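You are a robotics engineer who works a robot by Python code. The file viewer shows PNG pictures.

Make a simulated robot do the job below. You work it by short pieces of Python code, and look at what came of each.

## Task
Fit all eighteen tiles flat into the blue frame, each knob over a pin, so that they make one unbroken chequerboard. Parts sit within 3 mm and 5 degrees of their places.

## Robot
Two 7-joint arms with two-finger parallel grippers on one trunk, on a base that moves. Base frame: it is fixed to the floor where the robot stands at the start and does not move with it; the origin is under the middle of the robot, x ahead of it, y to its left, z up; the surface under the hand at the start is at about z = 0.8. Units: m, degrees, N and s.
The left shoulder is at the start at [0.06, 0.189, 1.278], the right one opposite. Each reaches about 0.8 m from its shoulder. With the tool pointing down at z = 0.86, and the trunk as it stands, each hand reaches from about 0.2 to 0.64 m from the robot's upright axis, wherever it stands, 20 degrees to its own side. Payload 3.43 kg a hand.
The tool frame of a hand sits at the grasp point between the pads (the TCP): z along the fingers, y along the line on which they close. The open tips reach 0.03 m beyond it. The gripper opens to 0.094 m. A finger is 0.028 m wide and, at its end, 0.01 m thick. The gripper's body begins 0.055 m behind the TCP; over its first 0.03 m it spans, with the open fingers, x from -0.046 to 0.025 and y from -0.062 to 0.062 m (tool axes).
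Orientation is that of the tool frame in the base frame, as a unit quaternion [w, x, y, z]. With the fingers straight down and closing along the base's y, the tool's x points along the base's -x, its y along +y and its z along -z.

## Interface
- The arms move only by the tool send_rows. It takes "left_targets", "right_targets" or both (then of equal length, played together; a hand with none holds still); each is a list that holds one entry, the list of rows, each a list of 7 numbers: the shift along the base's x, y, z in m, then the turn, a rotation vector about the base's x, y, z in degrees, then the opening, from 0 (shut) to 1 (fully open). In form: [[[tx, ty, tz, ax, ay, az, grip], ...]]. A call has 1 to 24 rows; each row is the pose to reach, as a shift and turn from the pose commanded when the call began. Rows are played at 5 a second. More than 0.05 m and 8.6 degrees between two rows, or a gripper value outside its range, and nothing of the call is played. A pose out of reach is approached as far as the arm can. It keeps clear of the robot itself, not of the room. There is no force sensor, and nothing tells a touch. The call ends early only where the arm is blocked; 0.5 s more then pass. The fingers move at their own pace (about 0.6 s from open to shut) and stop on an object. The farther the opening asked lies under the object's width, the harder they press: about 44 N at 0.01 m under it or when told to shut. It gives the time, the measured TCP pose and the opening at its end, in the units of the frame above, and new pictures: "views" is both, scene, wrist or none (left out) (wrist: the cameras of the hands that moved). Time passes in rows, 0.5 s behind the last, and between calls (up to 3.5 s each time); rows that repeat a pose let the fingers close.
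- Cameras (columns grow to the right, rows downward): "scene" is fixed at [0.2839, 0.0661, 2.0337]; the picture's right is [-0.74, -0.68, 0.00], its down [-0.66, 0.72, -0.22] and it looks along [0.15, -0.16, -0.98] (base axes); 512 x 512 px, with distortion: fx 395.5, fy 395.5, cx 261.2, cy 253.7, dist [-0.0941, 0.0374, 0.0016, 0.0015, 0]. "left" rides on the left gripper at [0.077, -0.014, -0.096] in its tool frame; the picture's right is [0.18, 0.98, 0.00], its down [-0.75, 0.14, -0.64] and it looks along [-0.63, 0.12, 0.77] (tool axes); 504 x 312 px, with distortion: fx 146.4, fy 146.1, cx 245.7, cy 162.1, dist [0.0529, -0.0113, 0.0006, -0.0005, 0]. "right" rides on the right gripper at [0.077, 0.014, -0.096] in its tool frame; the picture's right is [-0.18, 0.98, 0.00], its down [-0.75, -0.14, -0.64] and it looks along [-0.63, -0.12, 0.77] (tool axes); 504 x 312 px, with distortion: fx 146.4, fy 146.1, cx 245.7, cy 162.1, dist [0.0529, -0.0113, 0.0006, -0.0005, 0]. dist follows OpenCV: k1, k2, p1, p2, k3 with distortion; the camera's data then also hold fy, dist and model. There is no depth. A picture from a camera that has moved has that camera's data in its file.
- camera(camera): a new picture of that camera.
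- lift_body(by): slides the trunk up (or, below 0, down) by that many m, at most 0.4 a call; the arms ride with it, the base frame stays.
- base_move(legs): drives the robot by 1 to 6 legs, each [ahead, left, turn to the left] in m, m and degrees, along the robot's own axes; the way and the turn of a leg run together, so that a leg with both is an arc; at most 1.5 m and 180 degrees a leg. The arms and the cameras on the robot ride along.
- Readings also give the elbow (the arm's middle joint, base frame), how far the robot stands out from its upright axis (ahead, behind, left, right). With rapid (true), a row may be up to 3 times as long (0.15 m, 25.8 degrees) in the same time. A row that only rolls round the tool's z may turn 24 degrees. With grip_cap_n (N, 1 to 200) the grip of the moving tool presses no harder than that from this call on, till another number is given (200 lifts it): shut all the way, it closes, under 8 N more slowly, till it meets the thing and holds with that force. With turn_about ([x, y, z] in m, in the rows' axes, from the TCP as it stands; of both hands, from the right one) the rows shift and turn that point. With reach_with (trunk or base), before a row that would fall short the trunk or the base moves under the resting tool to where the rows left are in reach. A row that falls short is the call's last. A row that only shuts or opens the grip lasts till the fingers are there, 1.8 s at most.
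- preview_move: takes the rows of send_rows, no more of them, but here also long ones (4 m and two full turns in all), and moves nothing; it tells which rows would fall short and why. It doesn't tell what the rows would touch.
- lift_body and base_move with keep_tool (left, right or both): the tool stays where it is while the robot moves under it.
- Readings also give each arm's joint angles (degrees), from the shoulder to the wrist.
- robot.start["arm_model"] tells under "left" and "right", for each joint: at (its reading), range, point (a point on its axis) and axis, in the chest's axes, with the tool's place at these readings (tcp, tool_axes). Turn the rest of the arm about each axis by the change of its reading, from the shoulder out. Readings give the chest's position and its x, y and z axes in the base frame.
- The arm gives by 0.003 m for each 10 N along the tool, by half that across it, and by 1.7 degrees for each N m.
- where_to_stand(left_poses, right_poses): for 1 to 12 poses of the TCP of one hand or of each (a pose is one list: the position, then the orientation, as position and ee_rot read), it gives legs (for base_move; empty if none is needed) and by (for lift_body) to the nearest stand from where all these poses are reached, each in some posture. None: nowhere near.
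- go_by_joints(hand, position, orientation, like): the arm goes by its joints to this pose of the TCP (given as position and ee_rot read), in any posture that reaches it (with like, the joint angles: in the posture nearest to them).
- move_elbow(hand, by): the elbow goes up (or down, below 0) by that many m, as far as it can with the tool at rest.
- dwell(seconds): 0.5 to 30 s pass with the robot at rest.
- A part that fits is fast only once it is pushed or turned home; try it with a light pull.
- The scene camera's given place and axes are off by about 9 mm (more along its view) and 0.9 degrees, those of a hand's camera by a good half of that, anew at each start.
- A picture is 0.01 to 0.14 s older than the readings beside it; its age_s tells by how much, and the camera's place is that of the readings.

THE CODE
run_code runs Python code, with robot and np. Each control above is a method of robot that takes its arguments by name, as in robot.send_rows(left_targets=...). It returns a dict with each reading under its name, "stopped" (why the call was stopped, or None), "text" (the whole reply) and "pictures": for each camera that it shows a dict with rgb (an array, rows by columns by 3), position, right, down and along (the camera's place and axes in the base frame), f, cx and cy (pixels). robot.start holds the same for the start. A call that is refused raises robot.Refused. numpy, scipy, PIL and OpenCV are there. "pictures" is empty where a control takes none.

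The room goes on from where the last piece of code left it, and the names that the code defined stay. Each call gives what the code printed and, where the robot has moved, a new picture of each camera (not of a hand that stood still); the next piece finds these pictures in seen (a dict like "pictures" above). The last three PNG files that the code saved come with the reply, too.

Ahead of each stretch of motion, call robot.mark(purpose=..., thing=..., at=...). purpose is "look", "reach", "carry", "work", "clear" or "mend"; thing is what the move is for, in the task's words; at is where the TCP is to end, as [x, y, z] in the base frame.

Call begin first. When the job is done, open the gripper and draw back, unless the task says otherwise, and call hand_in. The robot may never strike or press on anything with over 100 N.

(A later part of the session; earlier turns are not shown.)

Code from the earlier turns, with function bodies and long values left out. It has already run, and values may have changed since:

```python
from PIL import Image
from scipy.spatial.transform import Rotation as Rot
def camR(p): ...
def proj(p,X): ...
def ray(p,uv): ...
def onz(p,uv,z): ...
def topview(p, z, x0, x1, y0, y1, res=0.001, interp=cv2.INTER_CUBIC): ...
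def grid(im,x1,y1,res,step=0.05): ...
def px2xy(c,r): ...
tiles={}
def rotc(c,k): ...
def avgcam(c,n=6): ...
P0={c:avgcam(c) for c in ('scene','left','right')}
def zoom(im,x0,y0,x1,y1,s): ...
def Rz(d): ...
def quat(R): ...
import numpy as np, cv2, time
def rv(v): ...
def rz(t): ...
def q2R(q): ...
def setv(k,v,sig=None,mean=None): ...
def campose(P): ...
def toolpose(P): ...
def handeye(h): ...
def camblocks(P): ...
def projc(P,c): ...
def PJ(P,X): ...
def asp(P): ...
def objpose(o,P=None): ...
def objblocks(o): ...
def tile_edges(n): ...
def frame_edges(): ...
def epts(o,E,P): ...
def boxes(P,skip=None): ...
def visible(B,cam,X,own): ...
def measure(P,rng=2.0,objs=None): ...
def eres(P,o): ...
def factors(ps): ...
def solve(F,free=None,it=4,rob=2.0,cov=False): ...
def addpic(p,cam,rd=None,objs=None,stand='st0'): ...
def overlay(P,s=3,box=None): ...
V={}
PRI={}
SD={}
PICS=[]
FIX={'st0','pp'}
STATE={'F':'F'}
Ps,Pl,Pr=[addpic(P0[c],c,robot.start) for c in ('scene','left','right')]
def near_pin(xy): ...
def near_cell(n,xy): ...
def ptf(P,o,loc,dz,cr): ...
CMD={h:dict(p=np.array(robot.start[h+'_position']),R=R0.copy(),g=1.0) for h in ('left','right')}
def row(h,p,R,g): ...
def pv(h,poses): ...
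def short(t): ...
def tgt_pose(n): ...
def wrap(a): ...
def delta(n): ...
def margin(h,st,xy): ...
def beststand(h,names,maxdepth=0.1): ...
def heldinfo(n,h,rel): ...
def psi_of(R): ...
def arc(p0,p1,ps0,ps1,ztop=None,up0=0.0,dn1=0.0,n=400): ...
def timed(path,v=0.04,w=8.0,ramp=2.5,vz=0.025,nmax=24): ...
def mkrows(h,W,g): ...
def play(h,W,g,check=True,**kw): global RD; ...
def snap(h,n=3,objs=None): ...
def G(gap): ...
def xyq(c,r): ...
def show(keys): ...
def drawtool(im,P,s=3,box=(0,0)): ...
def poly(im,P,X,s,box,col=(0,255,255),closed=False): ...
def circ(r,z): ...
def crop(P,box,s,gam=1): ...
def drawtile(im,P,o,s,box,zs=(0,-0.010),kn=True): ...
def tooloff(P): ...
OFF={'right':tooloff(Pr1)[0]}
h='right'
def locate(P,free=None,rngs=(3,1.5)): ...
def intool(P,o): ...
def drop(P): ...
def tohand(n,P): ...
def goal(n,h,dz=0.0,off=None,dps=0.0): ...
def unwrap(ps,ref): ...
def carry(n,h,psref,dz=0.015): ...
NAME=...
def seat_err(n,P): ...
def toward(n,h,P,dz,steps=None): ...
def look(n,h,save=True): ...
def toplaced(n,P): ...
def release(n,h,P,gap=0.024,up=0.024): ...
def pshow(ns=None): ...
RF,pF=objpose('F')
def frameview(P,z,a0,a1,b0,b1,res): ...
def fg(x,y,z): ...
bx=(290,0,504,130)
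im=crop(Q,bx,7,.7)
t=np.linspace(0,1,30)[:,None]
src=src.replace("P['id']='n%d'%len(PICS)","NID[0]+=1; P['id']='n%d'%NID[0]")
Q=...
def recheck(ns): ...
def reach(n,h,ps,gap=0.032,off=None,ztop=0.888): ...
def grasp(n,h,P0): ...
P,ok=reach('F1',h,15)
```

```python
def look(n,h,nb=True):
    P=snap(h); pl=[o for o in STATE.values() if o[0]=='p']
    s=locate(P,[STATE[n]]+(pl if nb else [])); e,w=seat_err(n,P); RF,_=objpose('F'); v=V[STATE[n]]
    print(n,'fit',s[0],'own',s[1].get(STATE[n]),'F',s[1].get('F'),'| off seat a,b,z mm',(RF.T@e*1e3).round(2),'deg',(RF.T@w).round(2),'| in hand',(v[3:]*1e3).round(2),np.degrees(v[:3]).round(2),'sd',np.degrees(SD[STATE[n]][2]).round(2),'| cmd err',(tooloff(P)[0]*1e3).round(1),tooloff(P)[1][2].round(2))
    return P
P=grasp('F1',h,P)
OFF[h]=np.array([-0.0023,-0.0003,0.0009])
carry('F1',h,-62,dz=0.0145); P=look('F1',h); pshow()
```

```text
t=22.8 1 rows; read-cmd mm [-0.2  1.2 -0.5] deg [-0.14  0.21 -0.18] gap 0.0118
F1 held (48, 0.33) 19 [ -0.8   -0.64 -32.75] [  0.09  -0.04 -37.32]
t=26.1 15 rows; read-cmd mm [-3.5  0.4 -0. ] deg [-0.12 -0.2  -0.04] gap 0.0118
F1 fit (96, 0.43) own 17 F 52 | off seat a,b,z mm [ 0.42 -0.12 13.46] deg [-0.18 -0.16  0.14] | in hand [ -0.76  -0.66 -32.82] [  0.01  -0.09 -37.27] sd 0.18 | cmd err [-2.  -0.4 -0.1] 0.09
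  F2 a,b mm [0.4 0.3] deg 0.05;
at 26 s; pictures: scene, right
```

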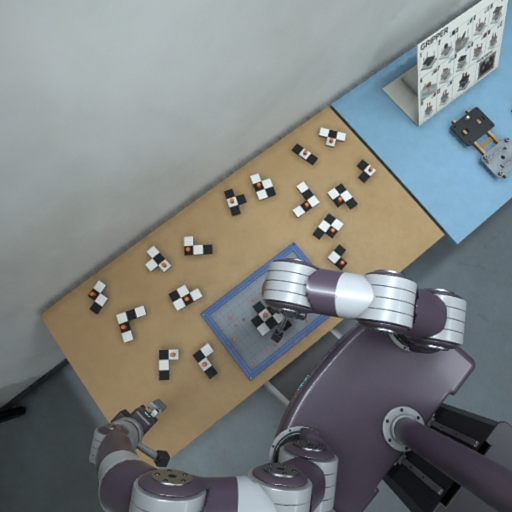

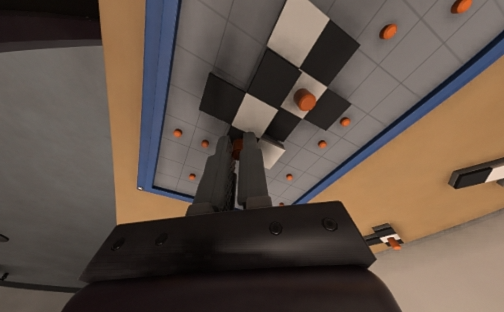

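```python
def lower(n,h,P,aim=(0,0,0),dz=-0.0006,steps=(0.12,0.35,0.62,0.87,1.0)):
    e,w=seat_err(n,P); c=CMD[h]; RF,_=objpose('F'); d=RF@np.array([aim[0]*1e-3,aim[1]*1e-3,dz])-e
    W=np.array([[c['p'][0]+d[0],c['p'][1]+d[1],c['p'][2]+d[2]*f,c['psi']-w[2]+aim[2]] for f in steps])
    play(h,W,0.0); return look(n,h)
P=lower('F1',h,P); pshow()
```

```text
t=27.4 5 rows; read-cmd mm [-2.1  0.3  2.5] deg [0.   0.   0.26] gap 0.0118
F1 fit (90, 0.53) own 15 F 49 | off seat a,b,z mm [0.1  0.18 0.61] deg [ 0.57  0.04 -0.1 ] | in hand [ -0.98  -0.71 -32.54] [  0.23   0.54 -37.61] sd 0.19 | cmd err [-1.7 -0.4  0.9] 0.33
  F2 a,b mm [0.31 0.3 ] deg 0.02;
at 27 s; pictures: scene, right
```

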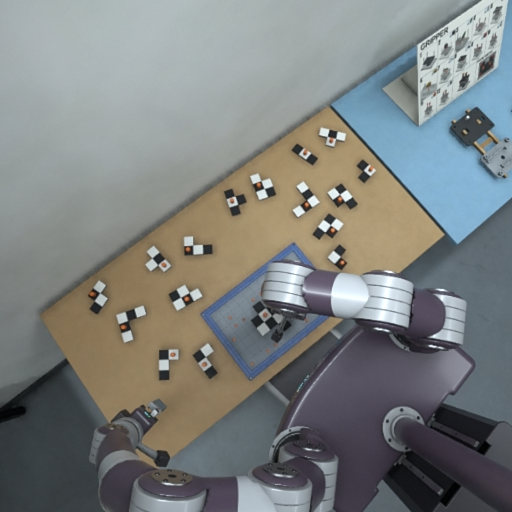

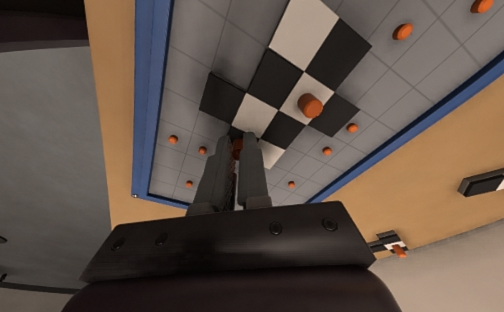

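```python
src=open('/workdir/lib1.py').read()
src=src.replace("        if o=='F': ok&=(E[:,4]!=5)","        if o!='F': ok&=((E[:,4]!=2)&(E[:,4]!=4))|visible([b for b in B if b[3]!='g'],pc,X+N*0.0035-np.where(E[:,4:5]==2,[0,0,0.007],[0,0,-0.001]),o)\n        if o=='F': ok&=(E[:,4]!=5)")
open('/workdir/lib1.py','w').write(src); exec(src)
for i in range(2):
    for Q in PICS: measure(Q,1.5)
    print(solve(factors(PICS),it=2))
show(['he_right','gap','zt','zf','thick','wall','F','h:F2','h:F1','p:F2','b_right'])
print(seat_err('F1',P))
FIX.discard('pp'); print(solve(factors(PICS),it=3)); show(['pp','he_right','gap','zt','zf','thick','wall','F','h:F1','p:F2']); print(seat_err('F1',P))
bx=(130,0,400,210); Image.fromarray(overlay(P,4,bx)).save('b.png')
```

```text
(2449, 0.35)
(2392, 0.35)
he_right [-0.005  -0.001   0.0033 -0.0002  0.0068  0.0063] [0.0007 0.0008 0.0009 0.0003 0.0002 0.0007]
gap [0.0004 0.0004] [0.     0.0003]
zt [0.8108] [0.0007]
zf [0.8079] [0.0007]
thick [0.0107] [0.0001]
wall [ 0.0005  0.0063  0.0217 -0.001 ] [0.0008 0.0013 0.0001 0.0001]
F [ 0.2043 -0.1617 -0.1645] [0.0002 0.0002 0.0009]
h:F2 [ 0.0002 -0.0017  1.0607  0.0007 -0.0007 -0.0341] [0.004  0.0056 0.0027 0.0003 0.0003 0.0007]
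h:F1 [ 0.0007 -0.0014 -0.6506 -0.0008 -0.0006 -0.0327] [0.0049 0.0037 0.0022 0.0003 0.0003 0.0007]
p:F2 [ 0.0001  0.      0.0004  0.0002  0.0003 -0.    ] [0.0005 0.0005 0.001  0.0001 0.     0.    ]
b_right [ 0.1648  0.114  -0.0454 -0.0001  0.0017  0.     -0.0026] [0.0135 0.0259 0.0306 0.001  0.2551 0.1    0.0722]
(array([ 0.0002, -0.    ,  0.0003]), array([-0.0362, -0.1722,  0.2092]))
(2392, 0.31)
pp [-0.3986 -0.3539] [0.0786 0.0827]
he_right [-0.0065 -0.0007  0.003  -0.0001  0.0065  0.0064] [0.0008 0.0008 0.0009 0.0003 0.0003 0.0007]
gap [0.0004 0.0004] [0.     0.0003]
zt [0.8108] [0.0007]
zf [0.808] [0.0007]
thick [0.0108] [0.0001]
wall [ 0.0005  0.0063  0.0216 -0.001 ] [0.0008 0.0013 0.0001 0.0001]
F [ 0.2042 -0.1617 -0.1648] [0.0002 0.0002 0.0009]
h:F1 [ 0.0017 -0.0017 -0.65   -0.0009 -0.0006 -0.0326] [0.0049 0.0036 0.0022 0.0003 0.0003 0.0007]
p:F2 [ 0.0001  0.      0.0009  0.0002  0.0003 -0.    ] [0.0005 0.0005 0.001  0.0001 0.     0.    ]
(array([0.0002, 0.    , 0.0003]), array([-0.0152, -0.2117,  0.2407]))
at 27 s; pictures: b.png
```

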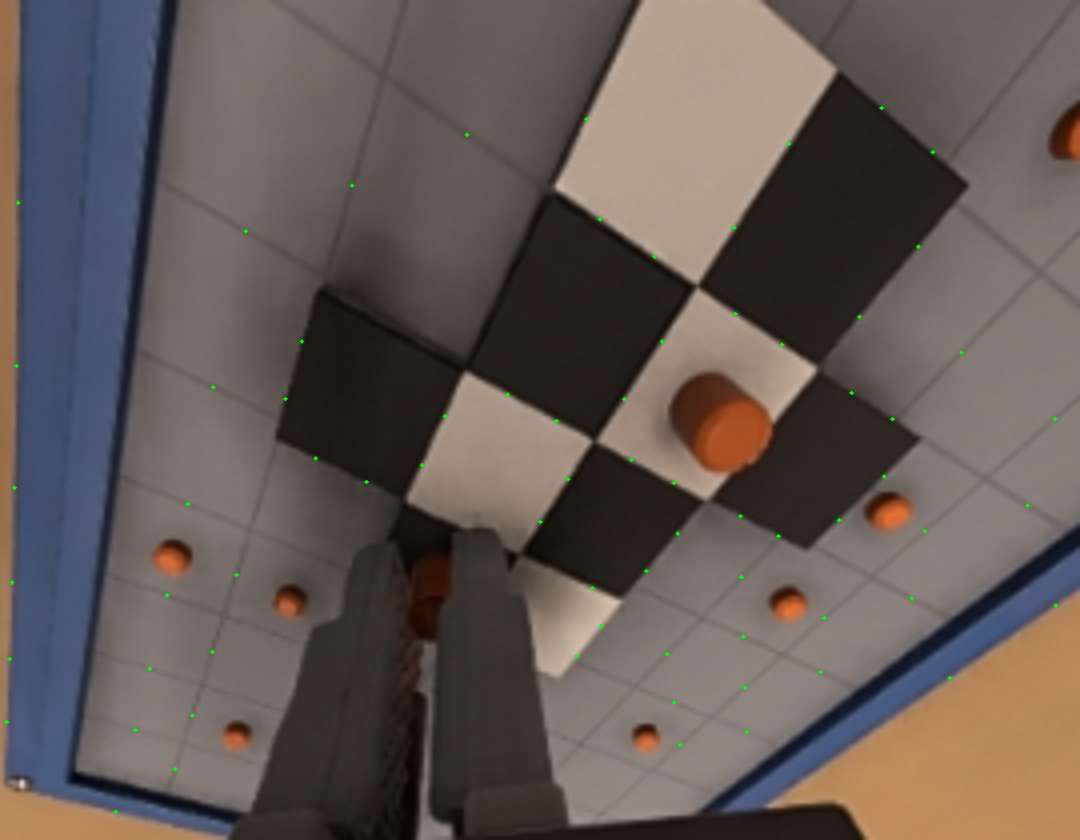

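```python
setv('pp',[-0.5,-0.5],0.01); FIX.add('pp'); print(solve(factors(PICS),it=2))
def afterrelease(n,h,P,**kw):
    release(n,h,P,**kw); P=snap(h); s=locate(P,[o for o in STATE.values() if o[0]=='p']); print('released',s[0],s[1].get(STATE[n])); pshow(); return P
HP={}
def fetch(n,h,ps,dz=0.0142,off_pick=None,off_place=None):
    recheck([n]); P,ok=reach(n,h,ps,off=off_pick)
    if not ok: print('NOT OK, stop before closing'); return P
    return take(n,h,P,dz,off_place)
def take(n,h,P,dz=0.0142,off_place=None):
    d=delta(n); Pg=grasp(n,h,P)
    if off_place is not None: OFF[h]=np.array(off_place)
    carry(n,h,CMD[h]['psi']+d,dz=dz); P=snap(h); pl=[o for o in STATE.values() if o[0]=='p']
    locate(P,[STATE[n]]+pl); solve(factors([Pg,P]),free={P['id'],Pg['id'],STATE[n]}|set(pl))
    PRI[STATE[n]]=(V[STATE[n]].copy(),np.array([.002,.002,.002,.0001,.0001,.0001]))
    report(n,P); return P
def report(n,P):
    e,w=seat_err(n,P); RF,_=objpose('F'); v=V[STATE[n]]; o=STATE[n]
    print(n,'own',len(P['obs'].get(o,[])),np.abs(eres(P,o)).mean().round(2) if o in P['obs'] else None,'F',len(P['obs'].get('F',[])),'| off seat a,b,z mm',(RF.T@e*1e3).round(2),'deg',(RF.T@w).round(2),'| in hand',(v[3:]*1e3).round(2),np.degrees(v[:3]).round(2),'| cmd err',(tooloff(P)[0]*1e3).round(1),tooloff(P)[1][2].round(2))
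def look(n,h):
    P=snap(h); locate(P,[STATE[n]]+[o for o in STATE.values() if o[0]=='p']); report(n,P); return P
def window(n):
    """best aim (a,b mm, deg) between placed neighbours and the rim, and the room left there"""
    from scipy.optimize import linprog
    own={}
    for m,t in tiles.items():
        for a,b in rotc(t['cells'],t['k']): own[(t['pin'][0]+a,t['pin'][1]+b)]=m
    A_=[];b_=[]; pin=np.array(tiles[n]['pin'])
    for c,m in own.items():
        if m!=n: continue
        for d in ((1,0),(-1,0),(0,1),(0,-1)):
            q=own.get((c[0]+d[0],c[1]+d[1])); d=np.array(d)
            if q==n: continue
            for s in (-.5,.5):
                x=np.array(c)+d*.5+s*np.array([-d[1],d[0]]); r=(x-pin)*30; J=[d[0],d[1],(r[0]*d[1]-r[1]*d[0])*np.pi/180]
                if q is None: room=0.85
                elif STATE[q][0]=='p':
                    v=V[STATE[q]]; rq=(x-tiles[q]['pin'])*30; room=0.8+d@v[3:5]*1e3+(rq[0]*d[1]-rq[1]*d[0])*v[2]
                else: room=1.15
                A_.append(J+[1]); b_.append(room)
    r=linprog([0,0,0,-1],A_,b_,bounds=[(-.6,.6),(-.6,.6),(-.5,.5),(None,None)])
    from scipy.optimize import minimize
    A_=np.array(A_)[:,:3]; b_=np.array(b_); x=minimize(lambda x:np.log(np.exp(-(b_-A_@x)/0.15).sum()),r.x[:3]).x
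    print(n,'aim',x.round(2),'room',(b_-A_@x).min().round(2)); return x
afterrelease('F1',h,P)
P=fetch('P4',h,5,off_pick=np.array([-.0016,-.0006,.0004]),off_place=[-.002,-.0003,.0003]); aim=window('P4'); pshow()
```

```text
(2392, 0.31)
t=28.8 4 rows; read-cmd mm [-1.6 -0.4  0. ] deg [-0.04  0.16  0.26] gap 0.0239
released (99, 0.32) 12
  F1 a,b mm [ 0.16 -0.13] deg 0.22;  F2 a,b mm [0.26 0.29] deg 0.06;
scene check {'P4': (22, 0.21)}
t=32.2 13 rows; read-cmd mm [-0.4 -1.3  1.4] deg [-0.    0.11 -0.19] gap 0.0321
P4 fit (56, 0.47) own 4 0.35 knob in tool mm [ -0.3   0.5 -35. ] cmd err [-1.2 -1.1  1.4]
NOT OK, stop before closing
P4 aim [ 0.23 -0.01 -0.12] room 0.65
  F1 a,b mm [ 0.16 -0.13] deg 0.22;  F2 a,b mm [0.26 0.29] deg 0.06;
at 32 s; pictures: scene, right
```

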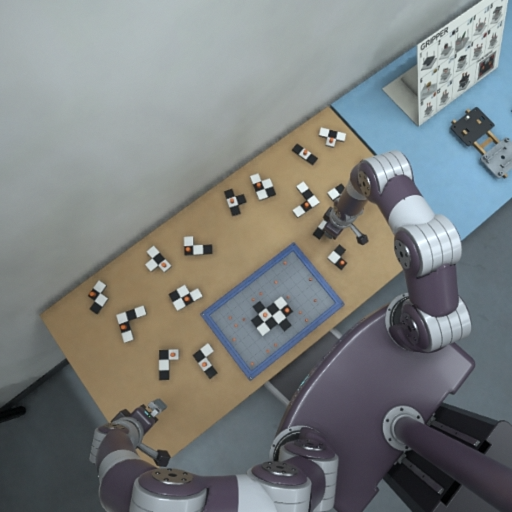

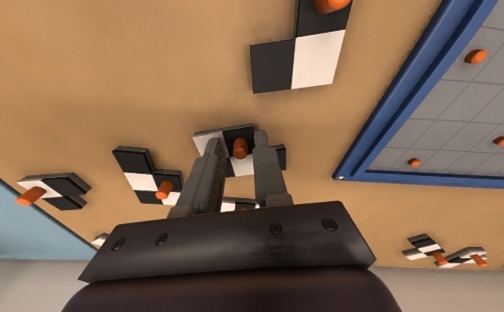

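```python
P=take('P4',h,P,off_place=[-.002,-.0003,.0003]); aim=window('P4'); pshow(); print(SD['h:P4'])
bx=(130,40,400,220); Image.fromarray(overlay(P,4,bx)).save('b.png')
```

```text
t=33.6 1 rows; read-cmd mm [-0.7 -0.8  1.7] deg [0.   0.   0.04] gap 0.0116
P4 held (67, 0.42) 12 [  0.15  -0.58 -35.28] [-0.11 -0.03 -0.89]
t=38.1 17 rows; read-cmd mm [-2.7 -0.6  0.2] deg [0.   0.   0.05] gap 0.0116
P4 own 6 0.31 F 44 | off seat a,b,z mm [-0.33 -1.34 13.17] deg [ 0.04 -0.05  0.24] | in hand [  0.19  -0.6  -35.23] [-0.09  0.04 -0.83] | cmd err [-2.6 -1.5 -0.8] 0.19
P4 aim [ 0.09 -0.03 -0.11] room 0.79
  F1 a,b mm [-0.14 -0.13] deg 0.08;  F2 a,b mm [0.04 0.24] deg 0.01;
[0.0089 0.0079 0.0064 0.0001 0.0002 0.0003]
at 38 s; pictures: scene, right, b.png
```

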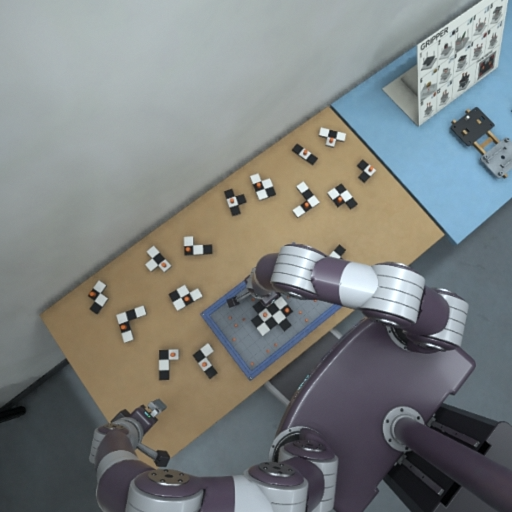

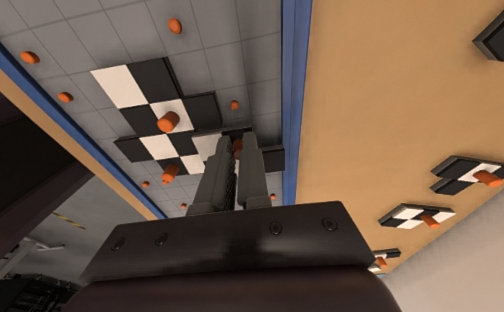

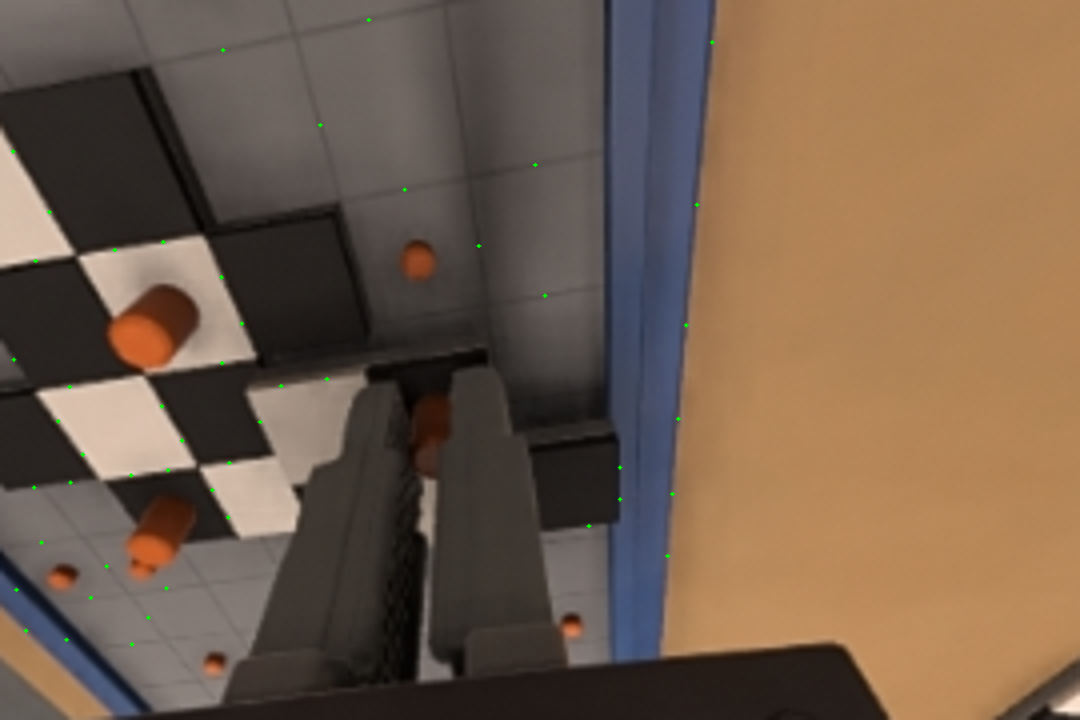

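```python
def lower(n,h,P,aim=(0,0,0),dz=-0.0012,steps=(0.05,0.2,0.5,0.82,1.0)):
    e,w=seat_err(n,P); c=CMD[h]; RF,_=objpose('F'); d=RF@np.array([aim[0]*1e-3,aim[1]*1e-3,dz])-e
    W=np.array([[c['p'][0]+d[0],c['p'][1]+d[1],c['p'][2]+d[2]*f,c['psi']-w[2]+aim[2]] for f in steps])
    play(h,W,0.0); return look(n,h)
P=lower('P4',h,P,aim); pshow()
```

```text
t=39.6 5 rows; read-cmd mm [-1.3 -0.6  0.5] deg [ 0.    0.   -0.01] gap 0.0116
P4 own 8 0.39 F 41 | off seat a,b,z mm [0.68 0.45 0.07] deg [-0.02  0.08 -0.22] | in hand [  0.21  -0.63 -35.21] [-0.12  0.05 -0.8 ] | cmd err [-1.8 -1.1  0.5] 0.04
  F1 a,b mm [-0.1  -0.17] deg 0.13;  F2 a,b mm [0.08 0.24] deg 0.05;
at 40 s; pictures: scene, right
```

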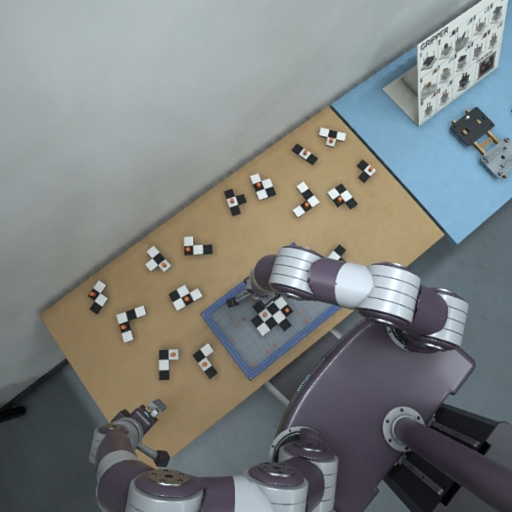

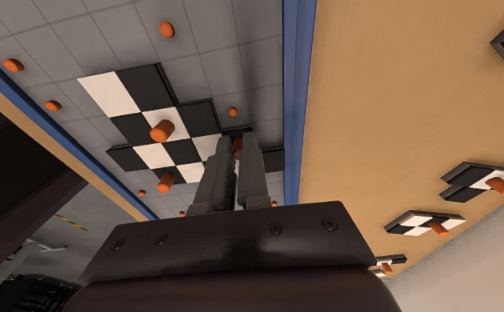

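```python
P=afterrelease('P4',h,P)
```

```text
t=41.0 4 rows; read-cmd mm [-2.5 -1.   0.2] deg [ 0.    0.   -0.01] gap 0.0236
released (95, 0.39) 8
  F1 a,b mm [-0.13 -0.22] deg 0.13;  P4 a,b mm [0.56 0.44] deg -0.12;  F2 a,b mm [0.06 0.23] deg 0.03;
at 41 s; pictures: scene, right
```

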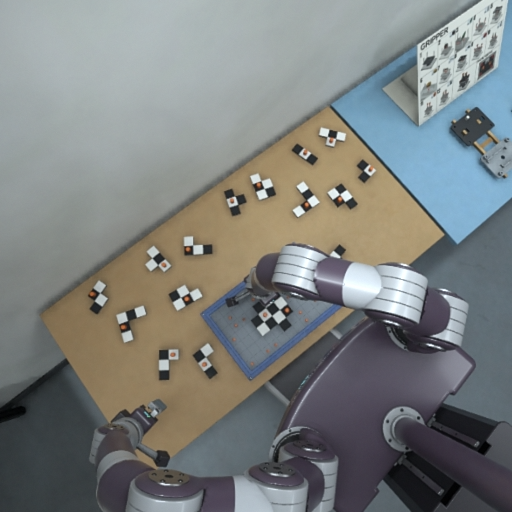

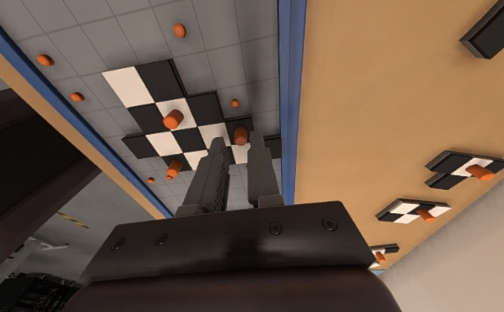

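```python
src3=None
def reach(n,h,ps,gap=0.032,off=None,ztop=0.888):
    p1=np.r_[V[STATE[n]][:2],V['zt'][0]+0.034]-(OFF[h] if off is None else off)
    W=timed(arc(CMD[h]['p'],p1,CMD[h]['psi'],ps,ztop=ztop,dn1=0.024),v=0.042,w=8.2,vz=0.02)
    robot.mark(purpose='reach',thing=NAME[n]+' tile, by its knob',at=[float(x) for x in p1])
    play(h,W,np.linspace(CMD[h]['g'],G(gap),len(W)+1)[1:])
    P=snap(h); s=locate(P,[STATE[n]] if False else None); o=STATE[n]
    res=np.median(np.abs(eres(P,o))) if o in P['obs'] else 99
    k=intool(P,o)[0]
    # the knob must show orange where the model puts it
    R,p=objpose(o,P); u=PJ(P,p+np.array([[0,0,.008],[0,0,.016]])); c=np.array([P['rgb'][int(round(v)),int(round(x))] for x,v in u],float); org=((c[:,0]/(c[:,1]+1))>1.6).all()
    print(n,'fit',s[0],'own',s[1].get(o),round(float(res),2),'orange',org,'knob in tool mm',(k*1e3).round(1),'cmd err',(tooloff(P)[0]*1e3).round(1))
    ok=org and (s[1].get(o,0)<2 or res<1.5) and abs(k[0])<0.004 and abs(k[1])<0.003 and -0.0365<k[2]<-0.032
    return P,ok
P=fetch('P3',h,-62,off_pick=np.array([-.0013,-.001,.0006]),off_place=[-.0024,-.0005,-.0002]); aim=window('P3'); pshow()
```

```text
scene check {'P3': (20, 0.1)}
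t=44.8 14 rows; read-cmd mm [-2.1 -1.2  0.1] deg [-0.06 -0.1  -0.26] gap 0.0319
P3 fit (28, 0.23) own 5 0.13 orange True knob in tool mm [  0.1   0.6 -33.1] cmd err [-1.9 -1.2 -0.3]
t=46.5 1 rows; read-cmd mm [-1.4 -2.  -0.2] deg [ 0.12  0.2  -0.1 ] gap 0.0119
P3 held (32, 0.29) 9 [  0.24  -0.56 -33.49] [-0.03  0.08 49.81]
t=51.3 19 rows; read-cmd mm [-0.   0.1  1.8] deg [0.02 0.36 0.11] gap 0.0119
P3 own 5 0.23 F 41 | off seat a,b,z mm [ 0.27  0.56 15.25] deg [-0.09  0.38  0.25] | in hand [  0.15  -0.56 -33.45] [-0.04  0.03 49.89] | cmd err [-1.7  0.   0.8] 0.17
P3 aim [-0.15 -0.15 -0.  ] room 1.0
  F1 a,b mm [-0.13 -0.22] deg 0.13;  P4 a,b mm [0.75 0.3 ] deg -0.12;  F2 a,b mm [0.19 0.14] deg 0.06;
at 51 s; pictures: scene, right
```

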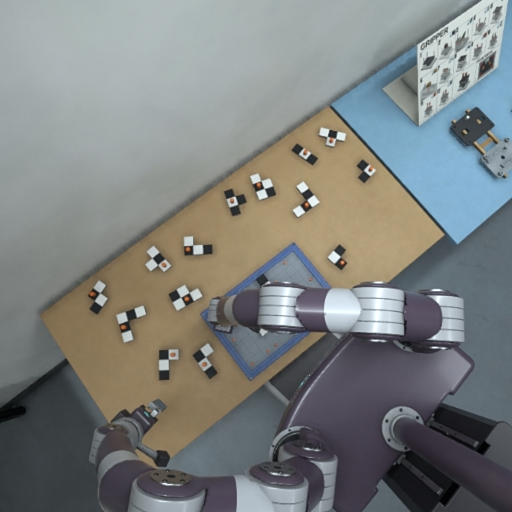

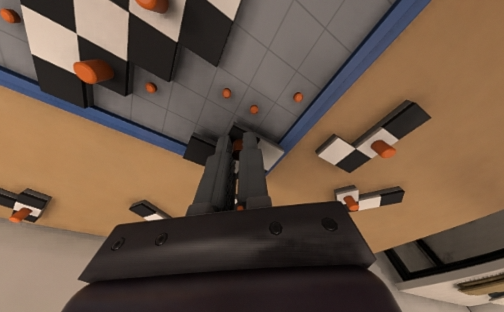

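```python
P=lower('P3',h,P,(0,0,0),dz=-0.0008); pshow()
```

```text
t=52.7 5 rows; read-cmd mm [-1.6  0.5  1.1] deg [-0.06  0.22 -0.11] gap 0.0119
P3 own 8 0.3 F 39 | off seat a,b,z mm [-0.64 -0.36  0.04] deg [-0.25  0.23 -0.09] | in hand [  0.16  -0.57 -33.44] [-0.03  0.03 49.87] | cmd err [-2.5 -0.1  1.6] 0.1
  F1 a,b mm [-0.13 -0.22] deg 0.13;  P4 a,b mm [0.71 0.38] deg -0.09;  F2 a,b mm [0.16 0.16] deg -0.06;
at 53 s; pictures: scene, right
```

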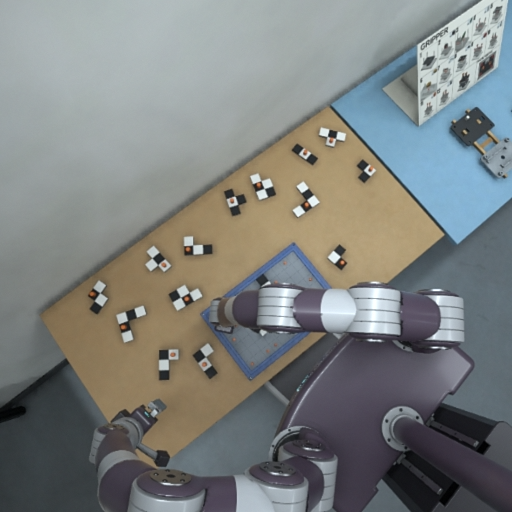

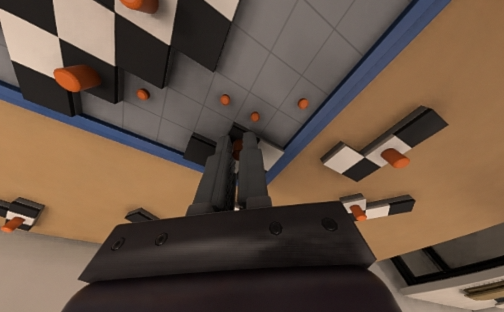

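```python
def slide(n,h,P,to=(0,0,0),f=1.0):
    e,w=seat_err(n,P); c=CMD[h]; RF,_=objpose('F'); d=(RF@np.array([to[0]*1e-3,to[1]*1e-3,0])-e)*f; d[2]=0
    robot.mark(purpose='work',thing=NAME[n]+' tile, slid snug in its place',at=[float(x) for x in c['p']+d])
    play(h,np.array([np.r_[c['p']+d*k,c['psi']+(to[2]-w[2])*f*k] for k in (0.6,1)]),0.0); return look(n,h)
P=slide('P3',h,P,(0.15,0.15,0))
```

```text
t=53.3 2 rows; read-cmd mm [-1.2  0.3  1.1] deg [-0.09  0.33 -0.2 ] gap 0.0119
P3 own 8 0.4 F 39 | off seat a,b,z mm [-0.31  0.52  0.  ] deg [-0.28  0.35 -0.26] | in hand [  0.14  -0.57 -33.45] [-0.03  0.03 49.87] | cmd err [-2.8  0.4  1.6] -0.16
at 53 s; pictures: scene
```

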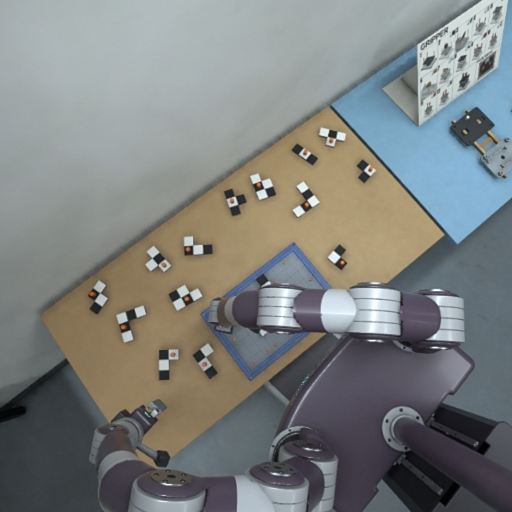

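```python
afterrelease('P3',h,P)
P=fetch('C1',h,-75,off_pick=np.array([-.0016,-.001,-.0004]),off_place=[-.0022,-.0001,.0008]); aim=window('C1'); pshow()
```

```text
t=54.7 4 rows; read-cmd mm [-0.9  1.4  0.4] deg [ 0.25 -0.05  0.27] gap 0.0237
released (95, 0.3) 4
  F1 a,b mm [-0.13 -0.22] deg 0.13;  P3 a,b mm [-0.31  0.48] deg -0.21;  P4 a,b mm [0.75 0.33] deg -0.18;  F2 a,b mm [0.18 0.14] deg -0.07;
scene check {'C1': (12, 0.16)}
t=59.9 21 rows; read-cmd mm [-3.9 -4.  -0.8] deg [-0.02  0.16 -0.21] gap 0.0313
C1 fit (26, 0.41) own 7 0.32 orange True knob in tool mm [ -1.5   2.2 -33.2] cmd err [-3.2 -3.1 -1.2]
t=61.6 1 rows; read-cmd mm [-4.5 -1.4 -2.1] deg [-0.16 -0.02 -0.21] gap 0.012
C1 held (28, 0.19) 9 [ -1.46  -0.58 -32.85] [ 0.03  0.12 74.3 ]
t=67.2 23 rows; read-cmd mm [-3.3 -0.9  1.4] deg [0.   0.   0.06] gap 0.012
C1 own 6 0.36 F 43 | off seat a,b,z mm [-2.13 -0.63 14.74] deg [-0.16  0.26  0.1 ] | in hand [ -1.63  -0.61 -32.58] [-0.05  0.27 74.13] | cmd err [-4.2 -0.3  1.1] 0.27
C1 aim [-0.33 -0.13 -0.13] room 0.79
  F1 a,b mm [ 0.07 -0.08] deg 0.12;  P3 a,b mm [-0.31  0.45] deg -0.26;  P4 a,b mm [0.7  0.58] deg -0.01;  F2 a,b mm [0.17 0.23] deg -0.07;
at 67 s; pictures: scene, right
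```

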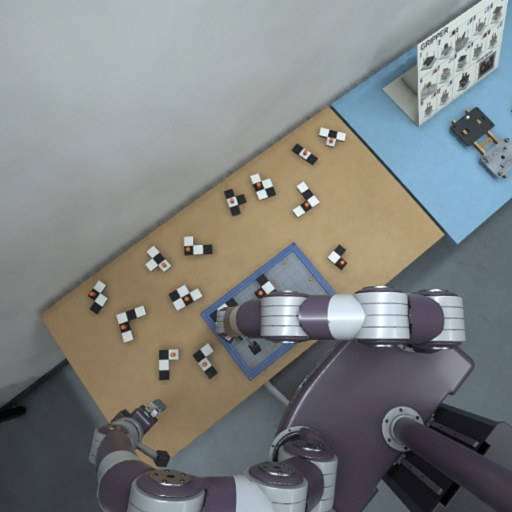

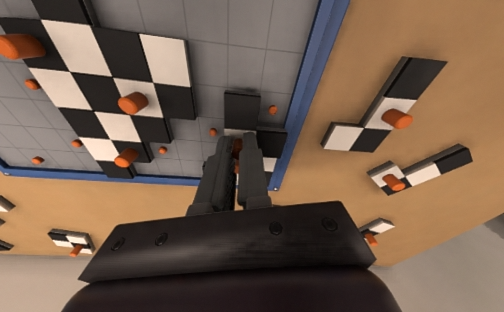

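```python
P=lower('C1',h,P,(-0.65,-0.1,0),dz=-0.0008); pshow(['P3'])
```

```text
t=68.5 5 rows; read-cmd mm [-2.7 -0.7  2.2] deg [-0.01  0.11  0.15] gap 0.012
C1 own 6 0.42 F 39 | off seat a,b,z mm [0.75 0.14 0.13] deg [-0.12  0.37  0.07] | in hand [ -1.64  -0.62 -32.57] [-0.04  0.28 74.13] | cmd err [-2.8 -0.3  2. ] 0.34
  P3 a,b mm [-0.31  0.4 ] deg -0.24;
at 68 s; pictures: scene, right
```

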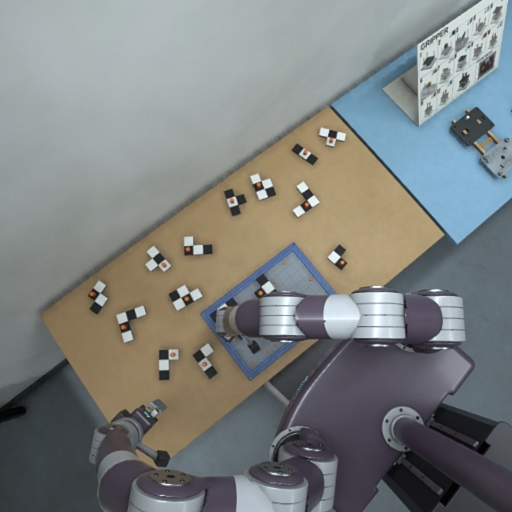

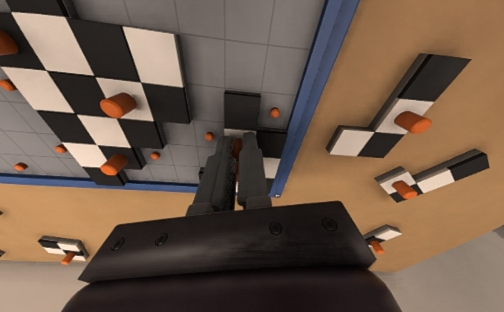

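```python
afterrelease('C1',h,P)
P=fetch('V2',h,15,off_pick=np.array([-.002,-.001,.0002]),off_place=[-.0024,-.0003,.0006]); aim=window('V2'); pshow()
if STATE['V2'][0]=='h':
    RD=robot.dwell(seconds=0.6); P=look('V2',h)
```

```text
t=69.9 4 rows; read-cmd mm [-2.2 -0.4  1.1] deg [0.   0.   0.15] gap 0.0238
released (145, 0.44) 7
  F1 a,b mm [ 0.12 -0.07] deg 0.18;  P3 a,b mm [-0.33  0.03] deg -0.66;  C1 a,b mm [0.87 0.29] deg 0.28;  P4 a,b mm [0.8  0.55] deg -0.04;  F2 a,b mm [0.25 0.27] deg -0.04;
scene check {'V2': (28, 0.26)}
t=73.7 16 rows; read-cmd mm [-0.7  1.3  0.3] deg [ 0.08  0.24 -0.05] gap 0.032
V2 fit (31, 0.54) own 5 0.37 orange True knob in tool mm [ -0.5  -1.6 -35.1] cmd err [-1.7  0.7  1.3]
t=75.4 1 rows; read-cmd mm [-0.7  1.2  0.4] deg [-0.01  0.11  0.06] gap 0.0118
V2 held (44, 0.3) 18 [ -0.17  -0.67 -34.93] [ -0.2   -0.31 -27.36]
t=79.5 15 rows; read-cmd mm [-2.4 -1.4 -1.2] deg [ 0.08  0.24 -0.19] gap 0.0118
V2 own 13 0.38 F 53 | off seat a,b,z mm [-0.46  0.47 12.98] deg [ 0.06  0.03 -0.12] | in hand [ -0.14  -0.65 -34.89] [ -0.15  -0.21 -27.49] | cmd err [-2.6  0.1 -0.7] 0.01
V2 aim [-0.03 -0.25  0.2 ] room 0.8
  F1 a,b mm [ 0.11 -0.05] deg 0.33;  P3 a,b mm [-0.33  0.03] deg -0.66;  C1 a,b mm [0.87 0.29] deg 0.28;  P4 a,b mm [0.8  0.55] deg -0.04;  F2 a,b mm [0.23 0.27] deg 0.15;
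V2 own 13 0.33 F 54 | off seat a,b,z mm [-0.27  0.5  13.01] deg [ 0.1   0.01 -0.19] | in hand [ -0.12  -0.65 -34.88] [ -0.13  -0.22 -27.55] | cmd err [-2.5  0.1 -0.6] -0.0
at 80 s; pictures: scene, right
```

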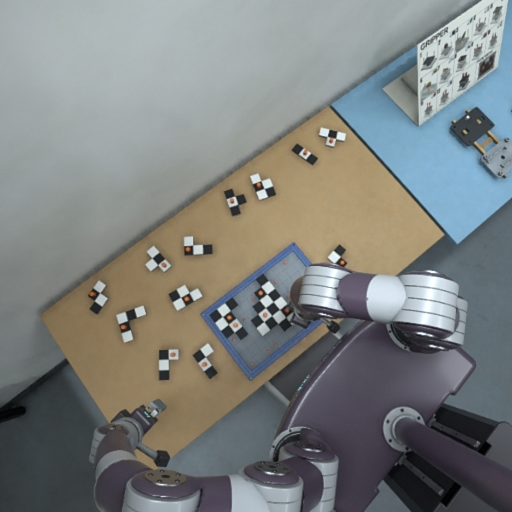

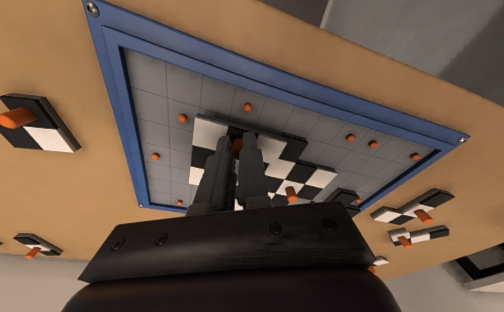

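```python
P=lower('V2',h,P,(-0.15,-0.1,0.15),dz=-0.0008); pshow(['F1'])
```

```text
t=81.4 5 rows; read-cmd mm [-2.9  1.4 -0.1] deg [0.09 0.13 0.05] gap 0.0118
V2 own 18 0.34 F 49 | off seat a,b,z mm [-0.31  0.12  1.16] deg [0.05 0.06 0.32] | in hand [ -0.15  -0.63 -34.88] [ -0.13  -0.22 -27.55] | cmd err [-2.5  0.4  1.3] 0.17
  F1 a,b mm [ 0.15 -0.04] deg 0.26;
at 81 s; pictures: scene, right
```

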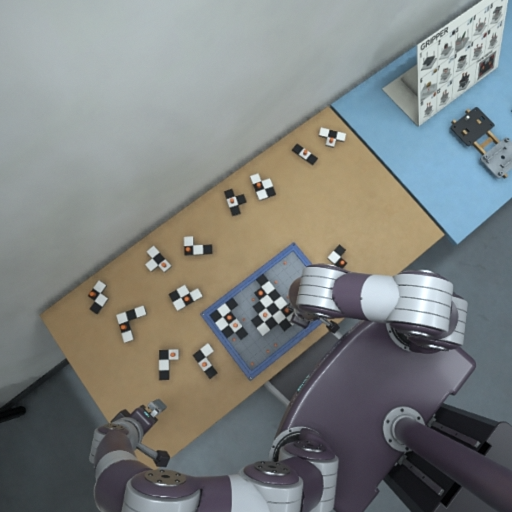

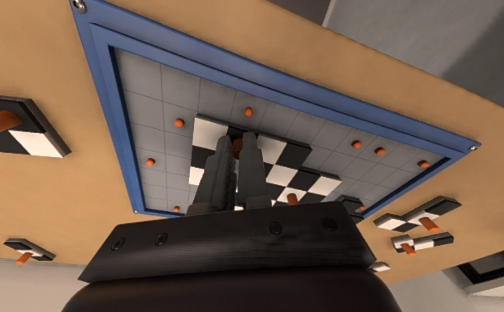

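```python
def press(n,h,P,dz=-0.0008):
    e,w=seat_err(n,P); c=CMD[h]; d=np.array([0,0,dz-e[2]])
    robot.mark(purpose='work',thing=NAME[n]+' tile, pressed home on its pin',at=[float(x) for x in c['p']+d])
    play(h,np.array([np.r_[c['p']+d*k,c['psi']] for k in (0.6,1)]),0.0); return look(n,h)
P=press('V2',h,P); pshow(['F1'])
```

```text
t=81.9 2 rows; read-cmd mm [-1.   0.4  1.6] deg [ 0.08  0.24 -0.06] gap 0.0118
V2 own 18 0.36 F 49 | off seat a,b,z mm [-0.1   0.21 -0.07] deg [-0.03 -0.02  0.23] | in hand [ -0.16  -0.64 -34.88] [ -0.13  -0.22 -27.58] | cmd err [-2.3  0.5  2. ] 0.1
  F1 a,b mm [ 0.15 -0.06] deg 0.29;
at 82 s; pictures: scene
```

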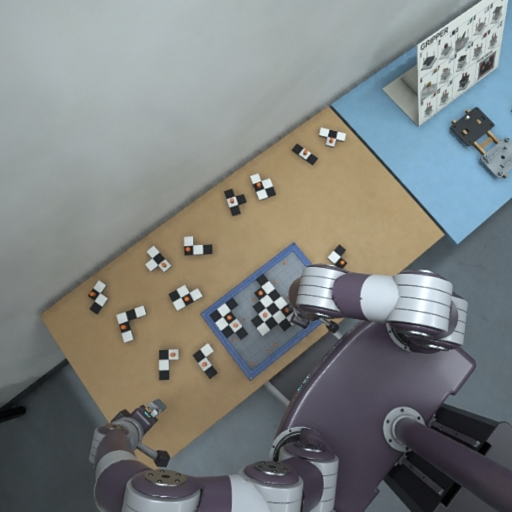

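```python
afterrelease('V2',h,P)
recheck(['C2']); P,ok=reach('C2',h,110,off=np.array([-.0018,-.0004,.001])); print(ok)
Image.fromarray(crop(P,(0,0,504,312),3,.6)).save('a.png')
```

```text
t=83.4 4 rows; read-cmd mm [-1.  -1.1  0. ] deg [-0.07  0.45  0.05] gap 0.0236
released (102, 0.38) 11
  F1 a,b mm [ 0.13 -0.07] deg 0.2;  V2 a,b mm [0.05 0.04] deg 0.19;  P3 a,b mm [-0.33  0.03] deg -0.66;  C1 a,b mm [0.87 0.29] deg 0.28;  P4 a,b mm [0.87 0.45] deg -0.2;  F2 a,b mm [0.2  0.27] deg 0.15;
scene check {'C2': (15, 0.13)}
t=86.7 15 rows; read-cmd mm [-0.3 -0.3  1.9] deg [0.16 0.03 0.04] gap 0.0314
C2 fit (24, 0.65) own 6 0.39 orange True knob in tool mm [  0.2  -1.  -35.2] cmd err [-2.5 -0.9  2.2]
True
at 87 s; pictures: scene, right, a.png
```

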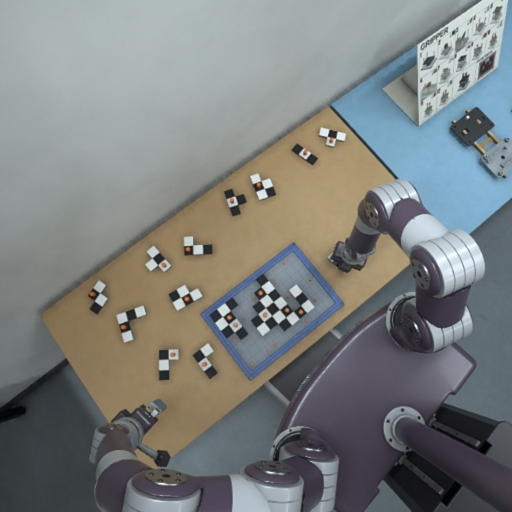

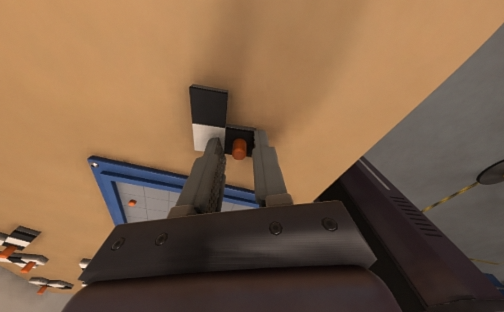

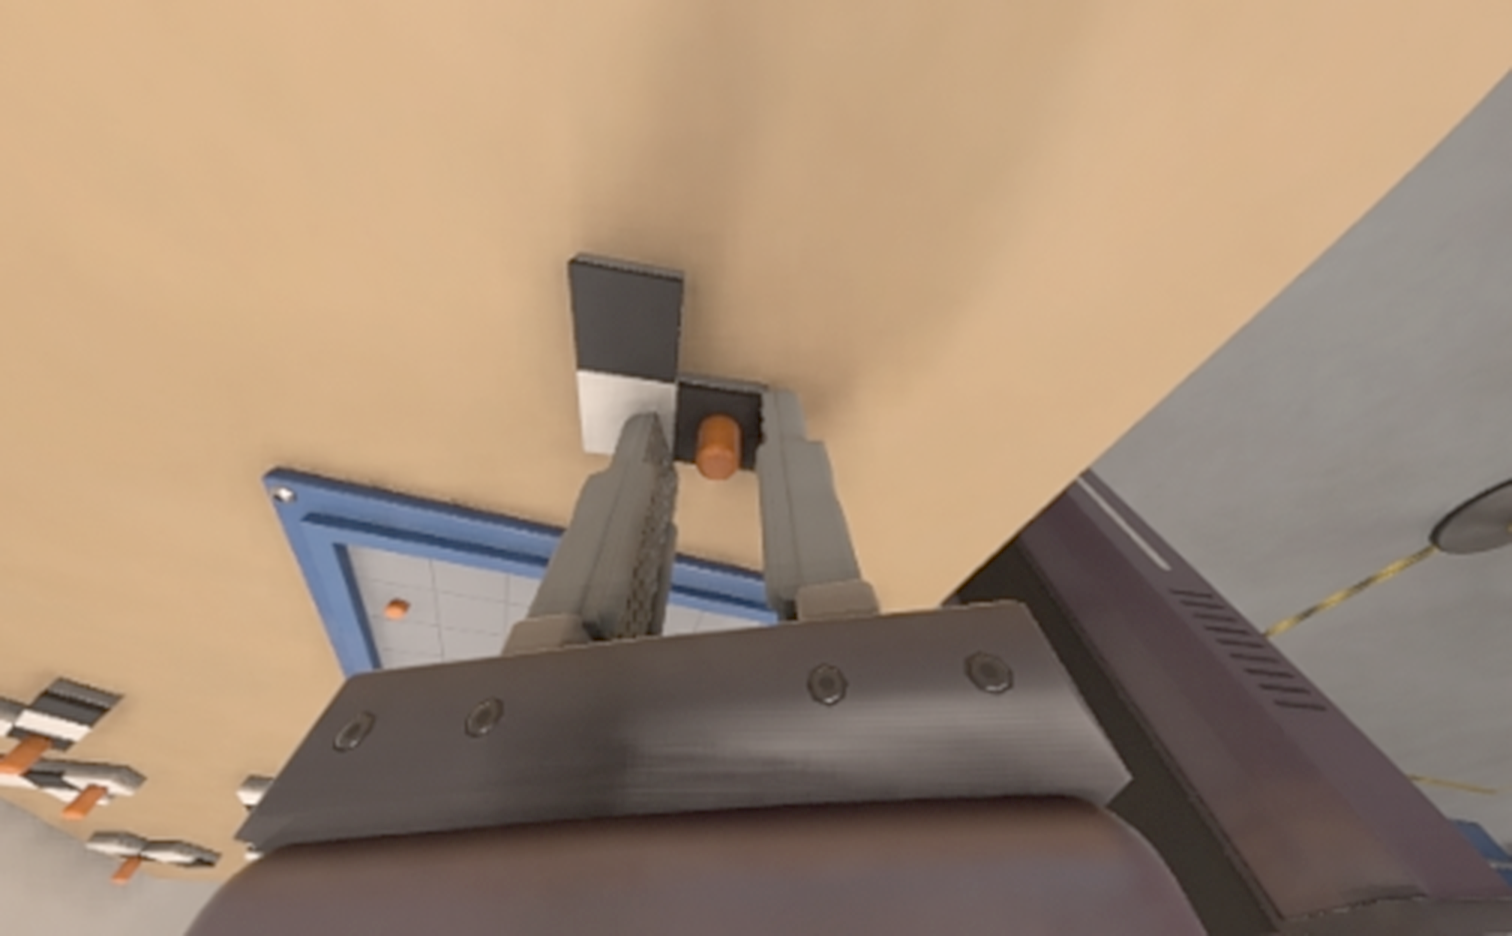

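```python
Pcol=P
P=take('C2',h,P,off_place=[-.0026,0.,.0008]); aim=window('C2'); pshow()
```

```text
t=87.9 1 rows; read-cmd mm [-0.2  2.   2.4] deg [0.01 0.41 0.04] gap 0.0117
C2 held (27, 0.27) 8 [ -0.11  -0.7  -34.93] [  -0.18    0.1  -109.3 ]
t=91.7 17 rows; read-cmd mm [0.1 2.3 0.5] deg [-0.07 -0.09  0.13] gap 0.0117
C2 own 6 0.08 F 21 | off seat a,b,z mm [-0.02  1.77 13.28] deg [-0.23 -0.33  0.26] | in hand [ -0.11  -0.72 -34.92] [  -0.18    0.11 -109.31] | cmd err [-2.4  1.9 -0.1] 0.27
C2 aim [ 0.12 -0.14 -0.05] room 0.95
  F1 a,b mm [ 0.13 -0.07] deg 0.2;  V2 a,b mm [0.05 0.04] deg 0.19;  P3 a,b mm [-0.02  0.42] deg -0.17;  C1 a,b mm [ 0.78 -0.04] deg -0.01;  P4 a,b mm [0.87 0.45] deg -0.2;  F2 a,b mm [0.48 0.37] deg 0.22;
at 92 s; pictures: scene, right
```

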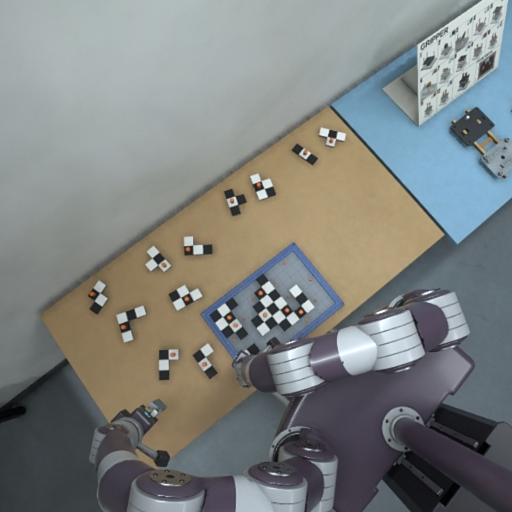

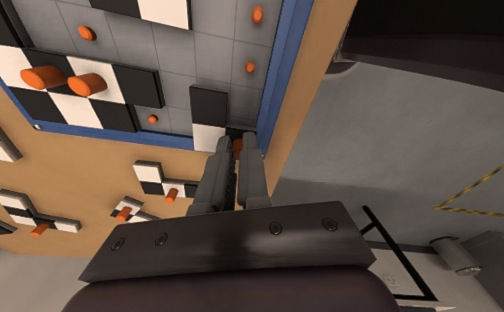

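```python
Pcol2=P
P=lower('C2',h,P,(-0.05,0.15,0),dz=-0.0014)
```

```text
t=93.2 5 rows; read-cmd mm [-0.7  0.7  1.2] deg [ 0.    0.   -0.01] gap 0.0117
C2 own 6 0.11 F 22 | off seat a,b,z mm [-0.17 -0.63 -0.3 ] deg [-0.09 -0.29 -0.24] | in hand [ -0.12  -0.73 -34.91] [  -0.18    0.11 -109.3 ] | cmd err [-2.6  1.   1. ] 0.03
at 93 s; pictures: scene, right
```

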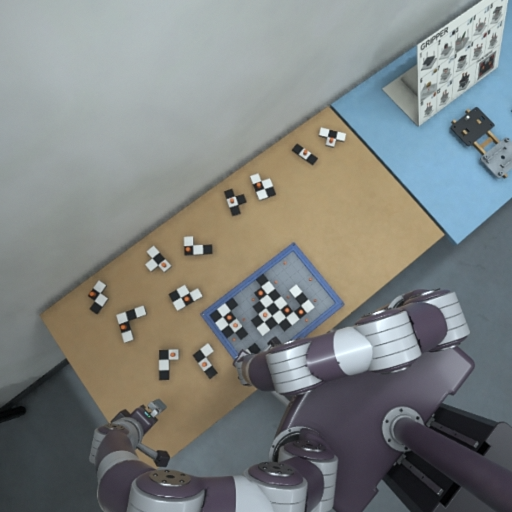

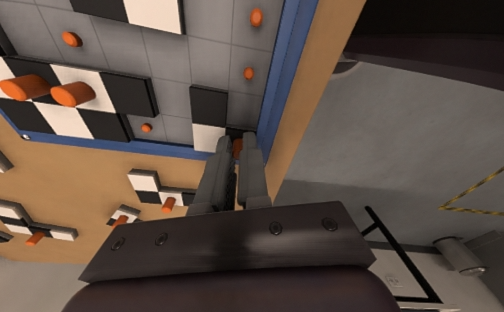

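```python
P=slide('C2',h,P,(-0.2,0.1,0))
P=afterrelease('C2',h,P)
```

```text
t=93.9 2 rows; read-cmd mm [-1.1  0.1  1.2] deg [-0.07 -0.09 -0.01] gap 0.0117
C2 own 7 0.17 F 22 | off seat a,b,z mm [-0.46 -0.59 -0.31] deg [-0.11 -0.3   0.09] | in hand [ -0.12  -0.72 -34.91] [  -0.18    0.11 -109.3 ] | cmd err [-3.   0.4  1. ] 0.12
t=95.2 4 rows; read-cmd mm [-0.6 -0.2 -0.4] deg [-0.07 -0.09 -0.01] gap 0.0235
released (94, 0.46) 7
  F1 a,b mm [ 0.13 -0.07] deg 0.2;  V2 a,b mm [0.05 0.04] deg 0.19;  P3 a,b mm [-0.03  0.5 ] deg -0.2;  C1 a,b mm [0.79 0.  ] deg -0.14;  P4 a,b mm [0.87 0.45] deg -0.2;  C2 a,b mm [-0.6 -0.6] deg 0.22;  F2 a,b mm [0.36 0.32] deg 0.27;
at 95 s; pictures: scene, right
```

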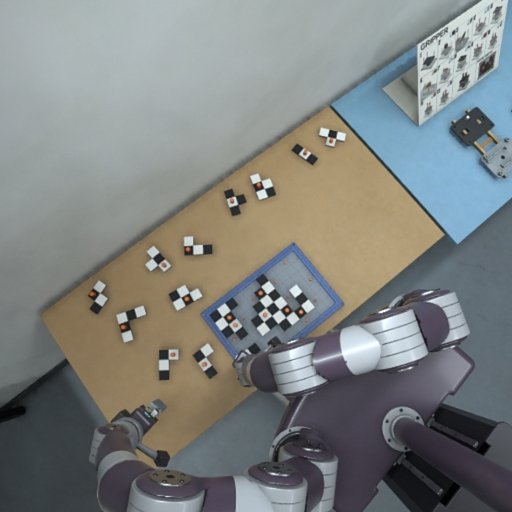

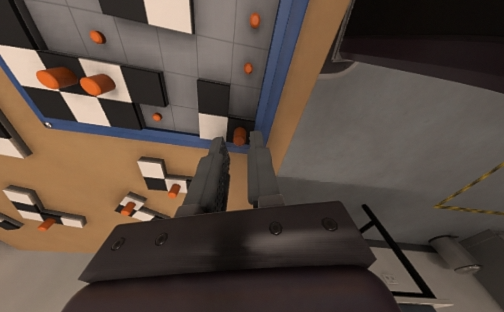

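```python
def pano(P,az0,az1,e0=-2.2,e1=0.35,s=7):
    q=asp(P); az=np.radians(np.arange(az1,az0,-1/s)); ev=np.arange(e1,e0,-np.radians(1/s)*2)
    A_,E_=np.meshgrid(az,ev); X=q['position']+np.stack([np.cos(A_),np.sin(A_),E_],-1)
    uv=proj(q,X).astype(np.float32); im=cv2.remap(P['rgb'],uv[...,0],uv[...,1],cv2.INTER_CUBIC); im=(255*(im/255.)**.55).astype(np.uint8)
    for a in range(int(np.ceil(az0/5)*5),int(az1),5):
        c=int((az1-a)*s); cv2.line(im,(c,0),(c,10),(255,255,0),1); cv2.putText(im,str(a),(c-12,22),0,0.35,(255,255,0),1)
    print(q['position'].round(3)); return im
Pp4=[q for q in PICS if 'h:P4' in q['objs']][-1]
Image.fromarray(np.hstack([pano(Pcol,115,180),pano(P,135,200),pano(Pp4,-190,-125)])).save('a.png')
q=asp(Ps); sc=avgcam('scene',1); q['rgb']=P0['scene']['rgb']
Image.fromarray(grid(topview(q,0.0,-0.7,0.9,-1.1,0.9,0.002),0.9,0.9,0.002,0.1)).save('b.png')
```

```text
[ 0.262 -0.361  0.936]
[0.245 0.055 0.967]
[0.41  0.035 0.944]
at 95 s; pictures: a.png, b.png
```

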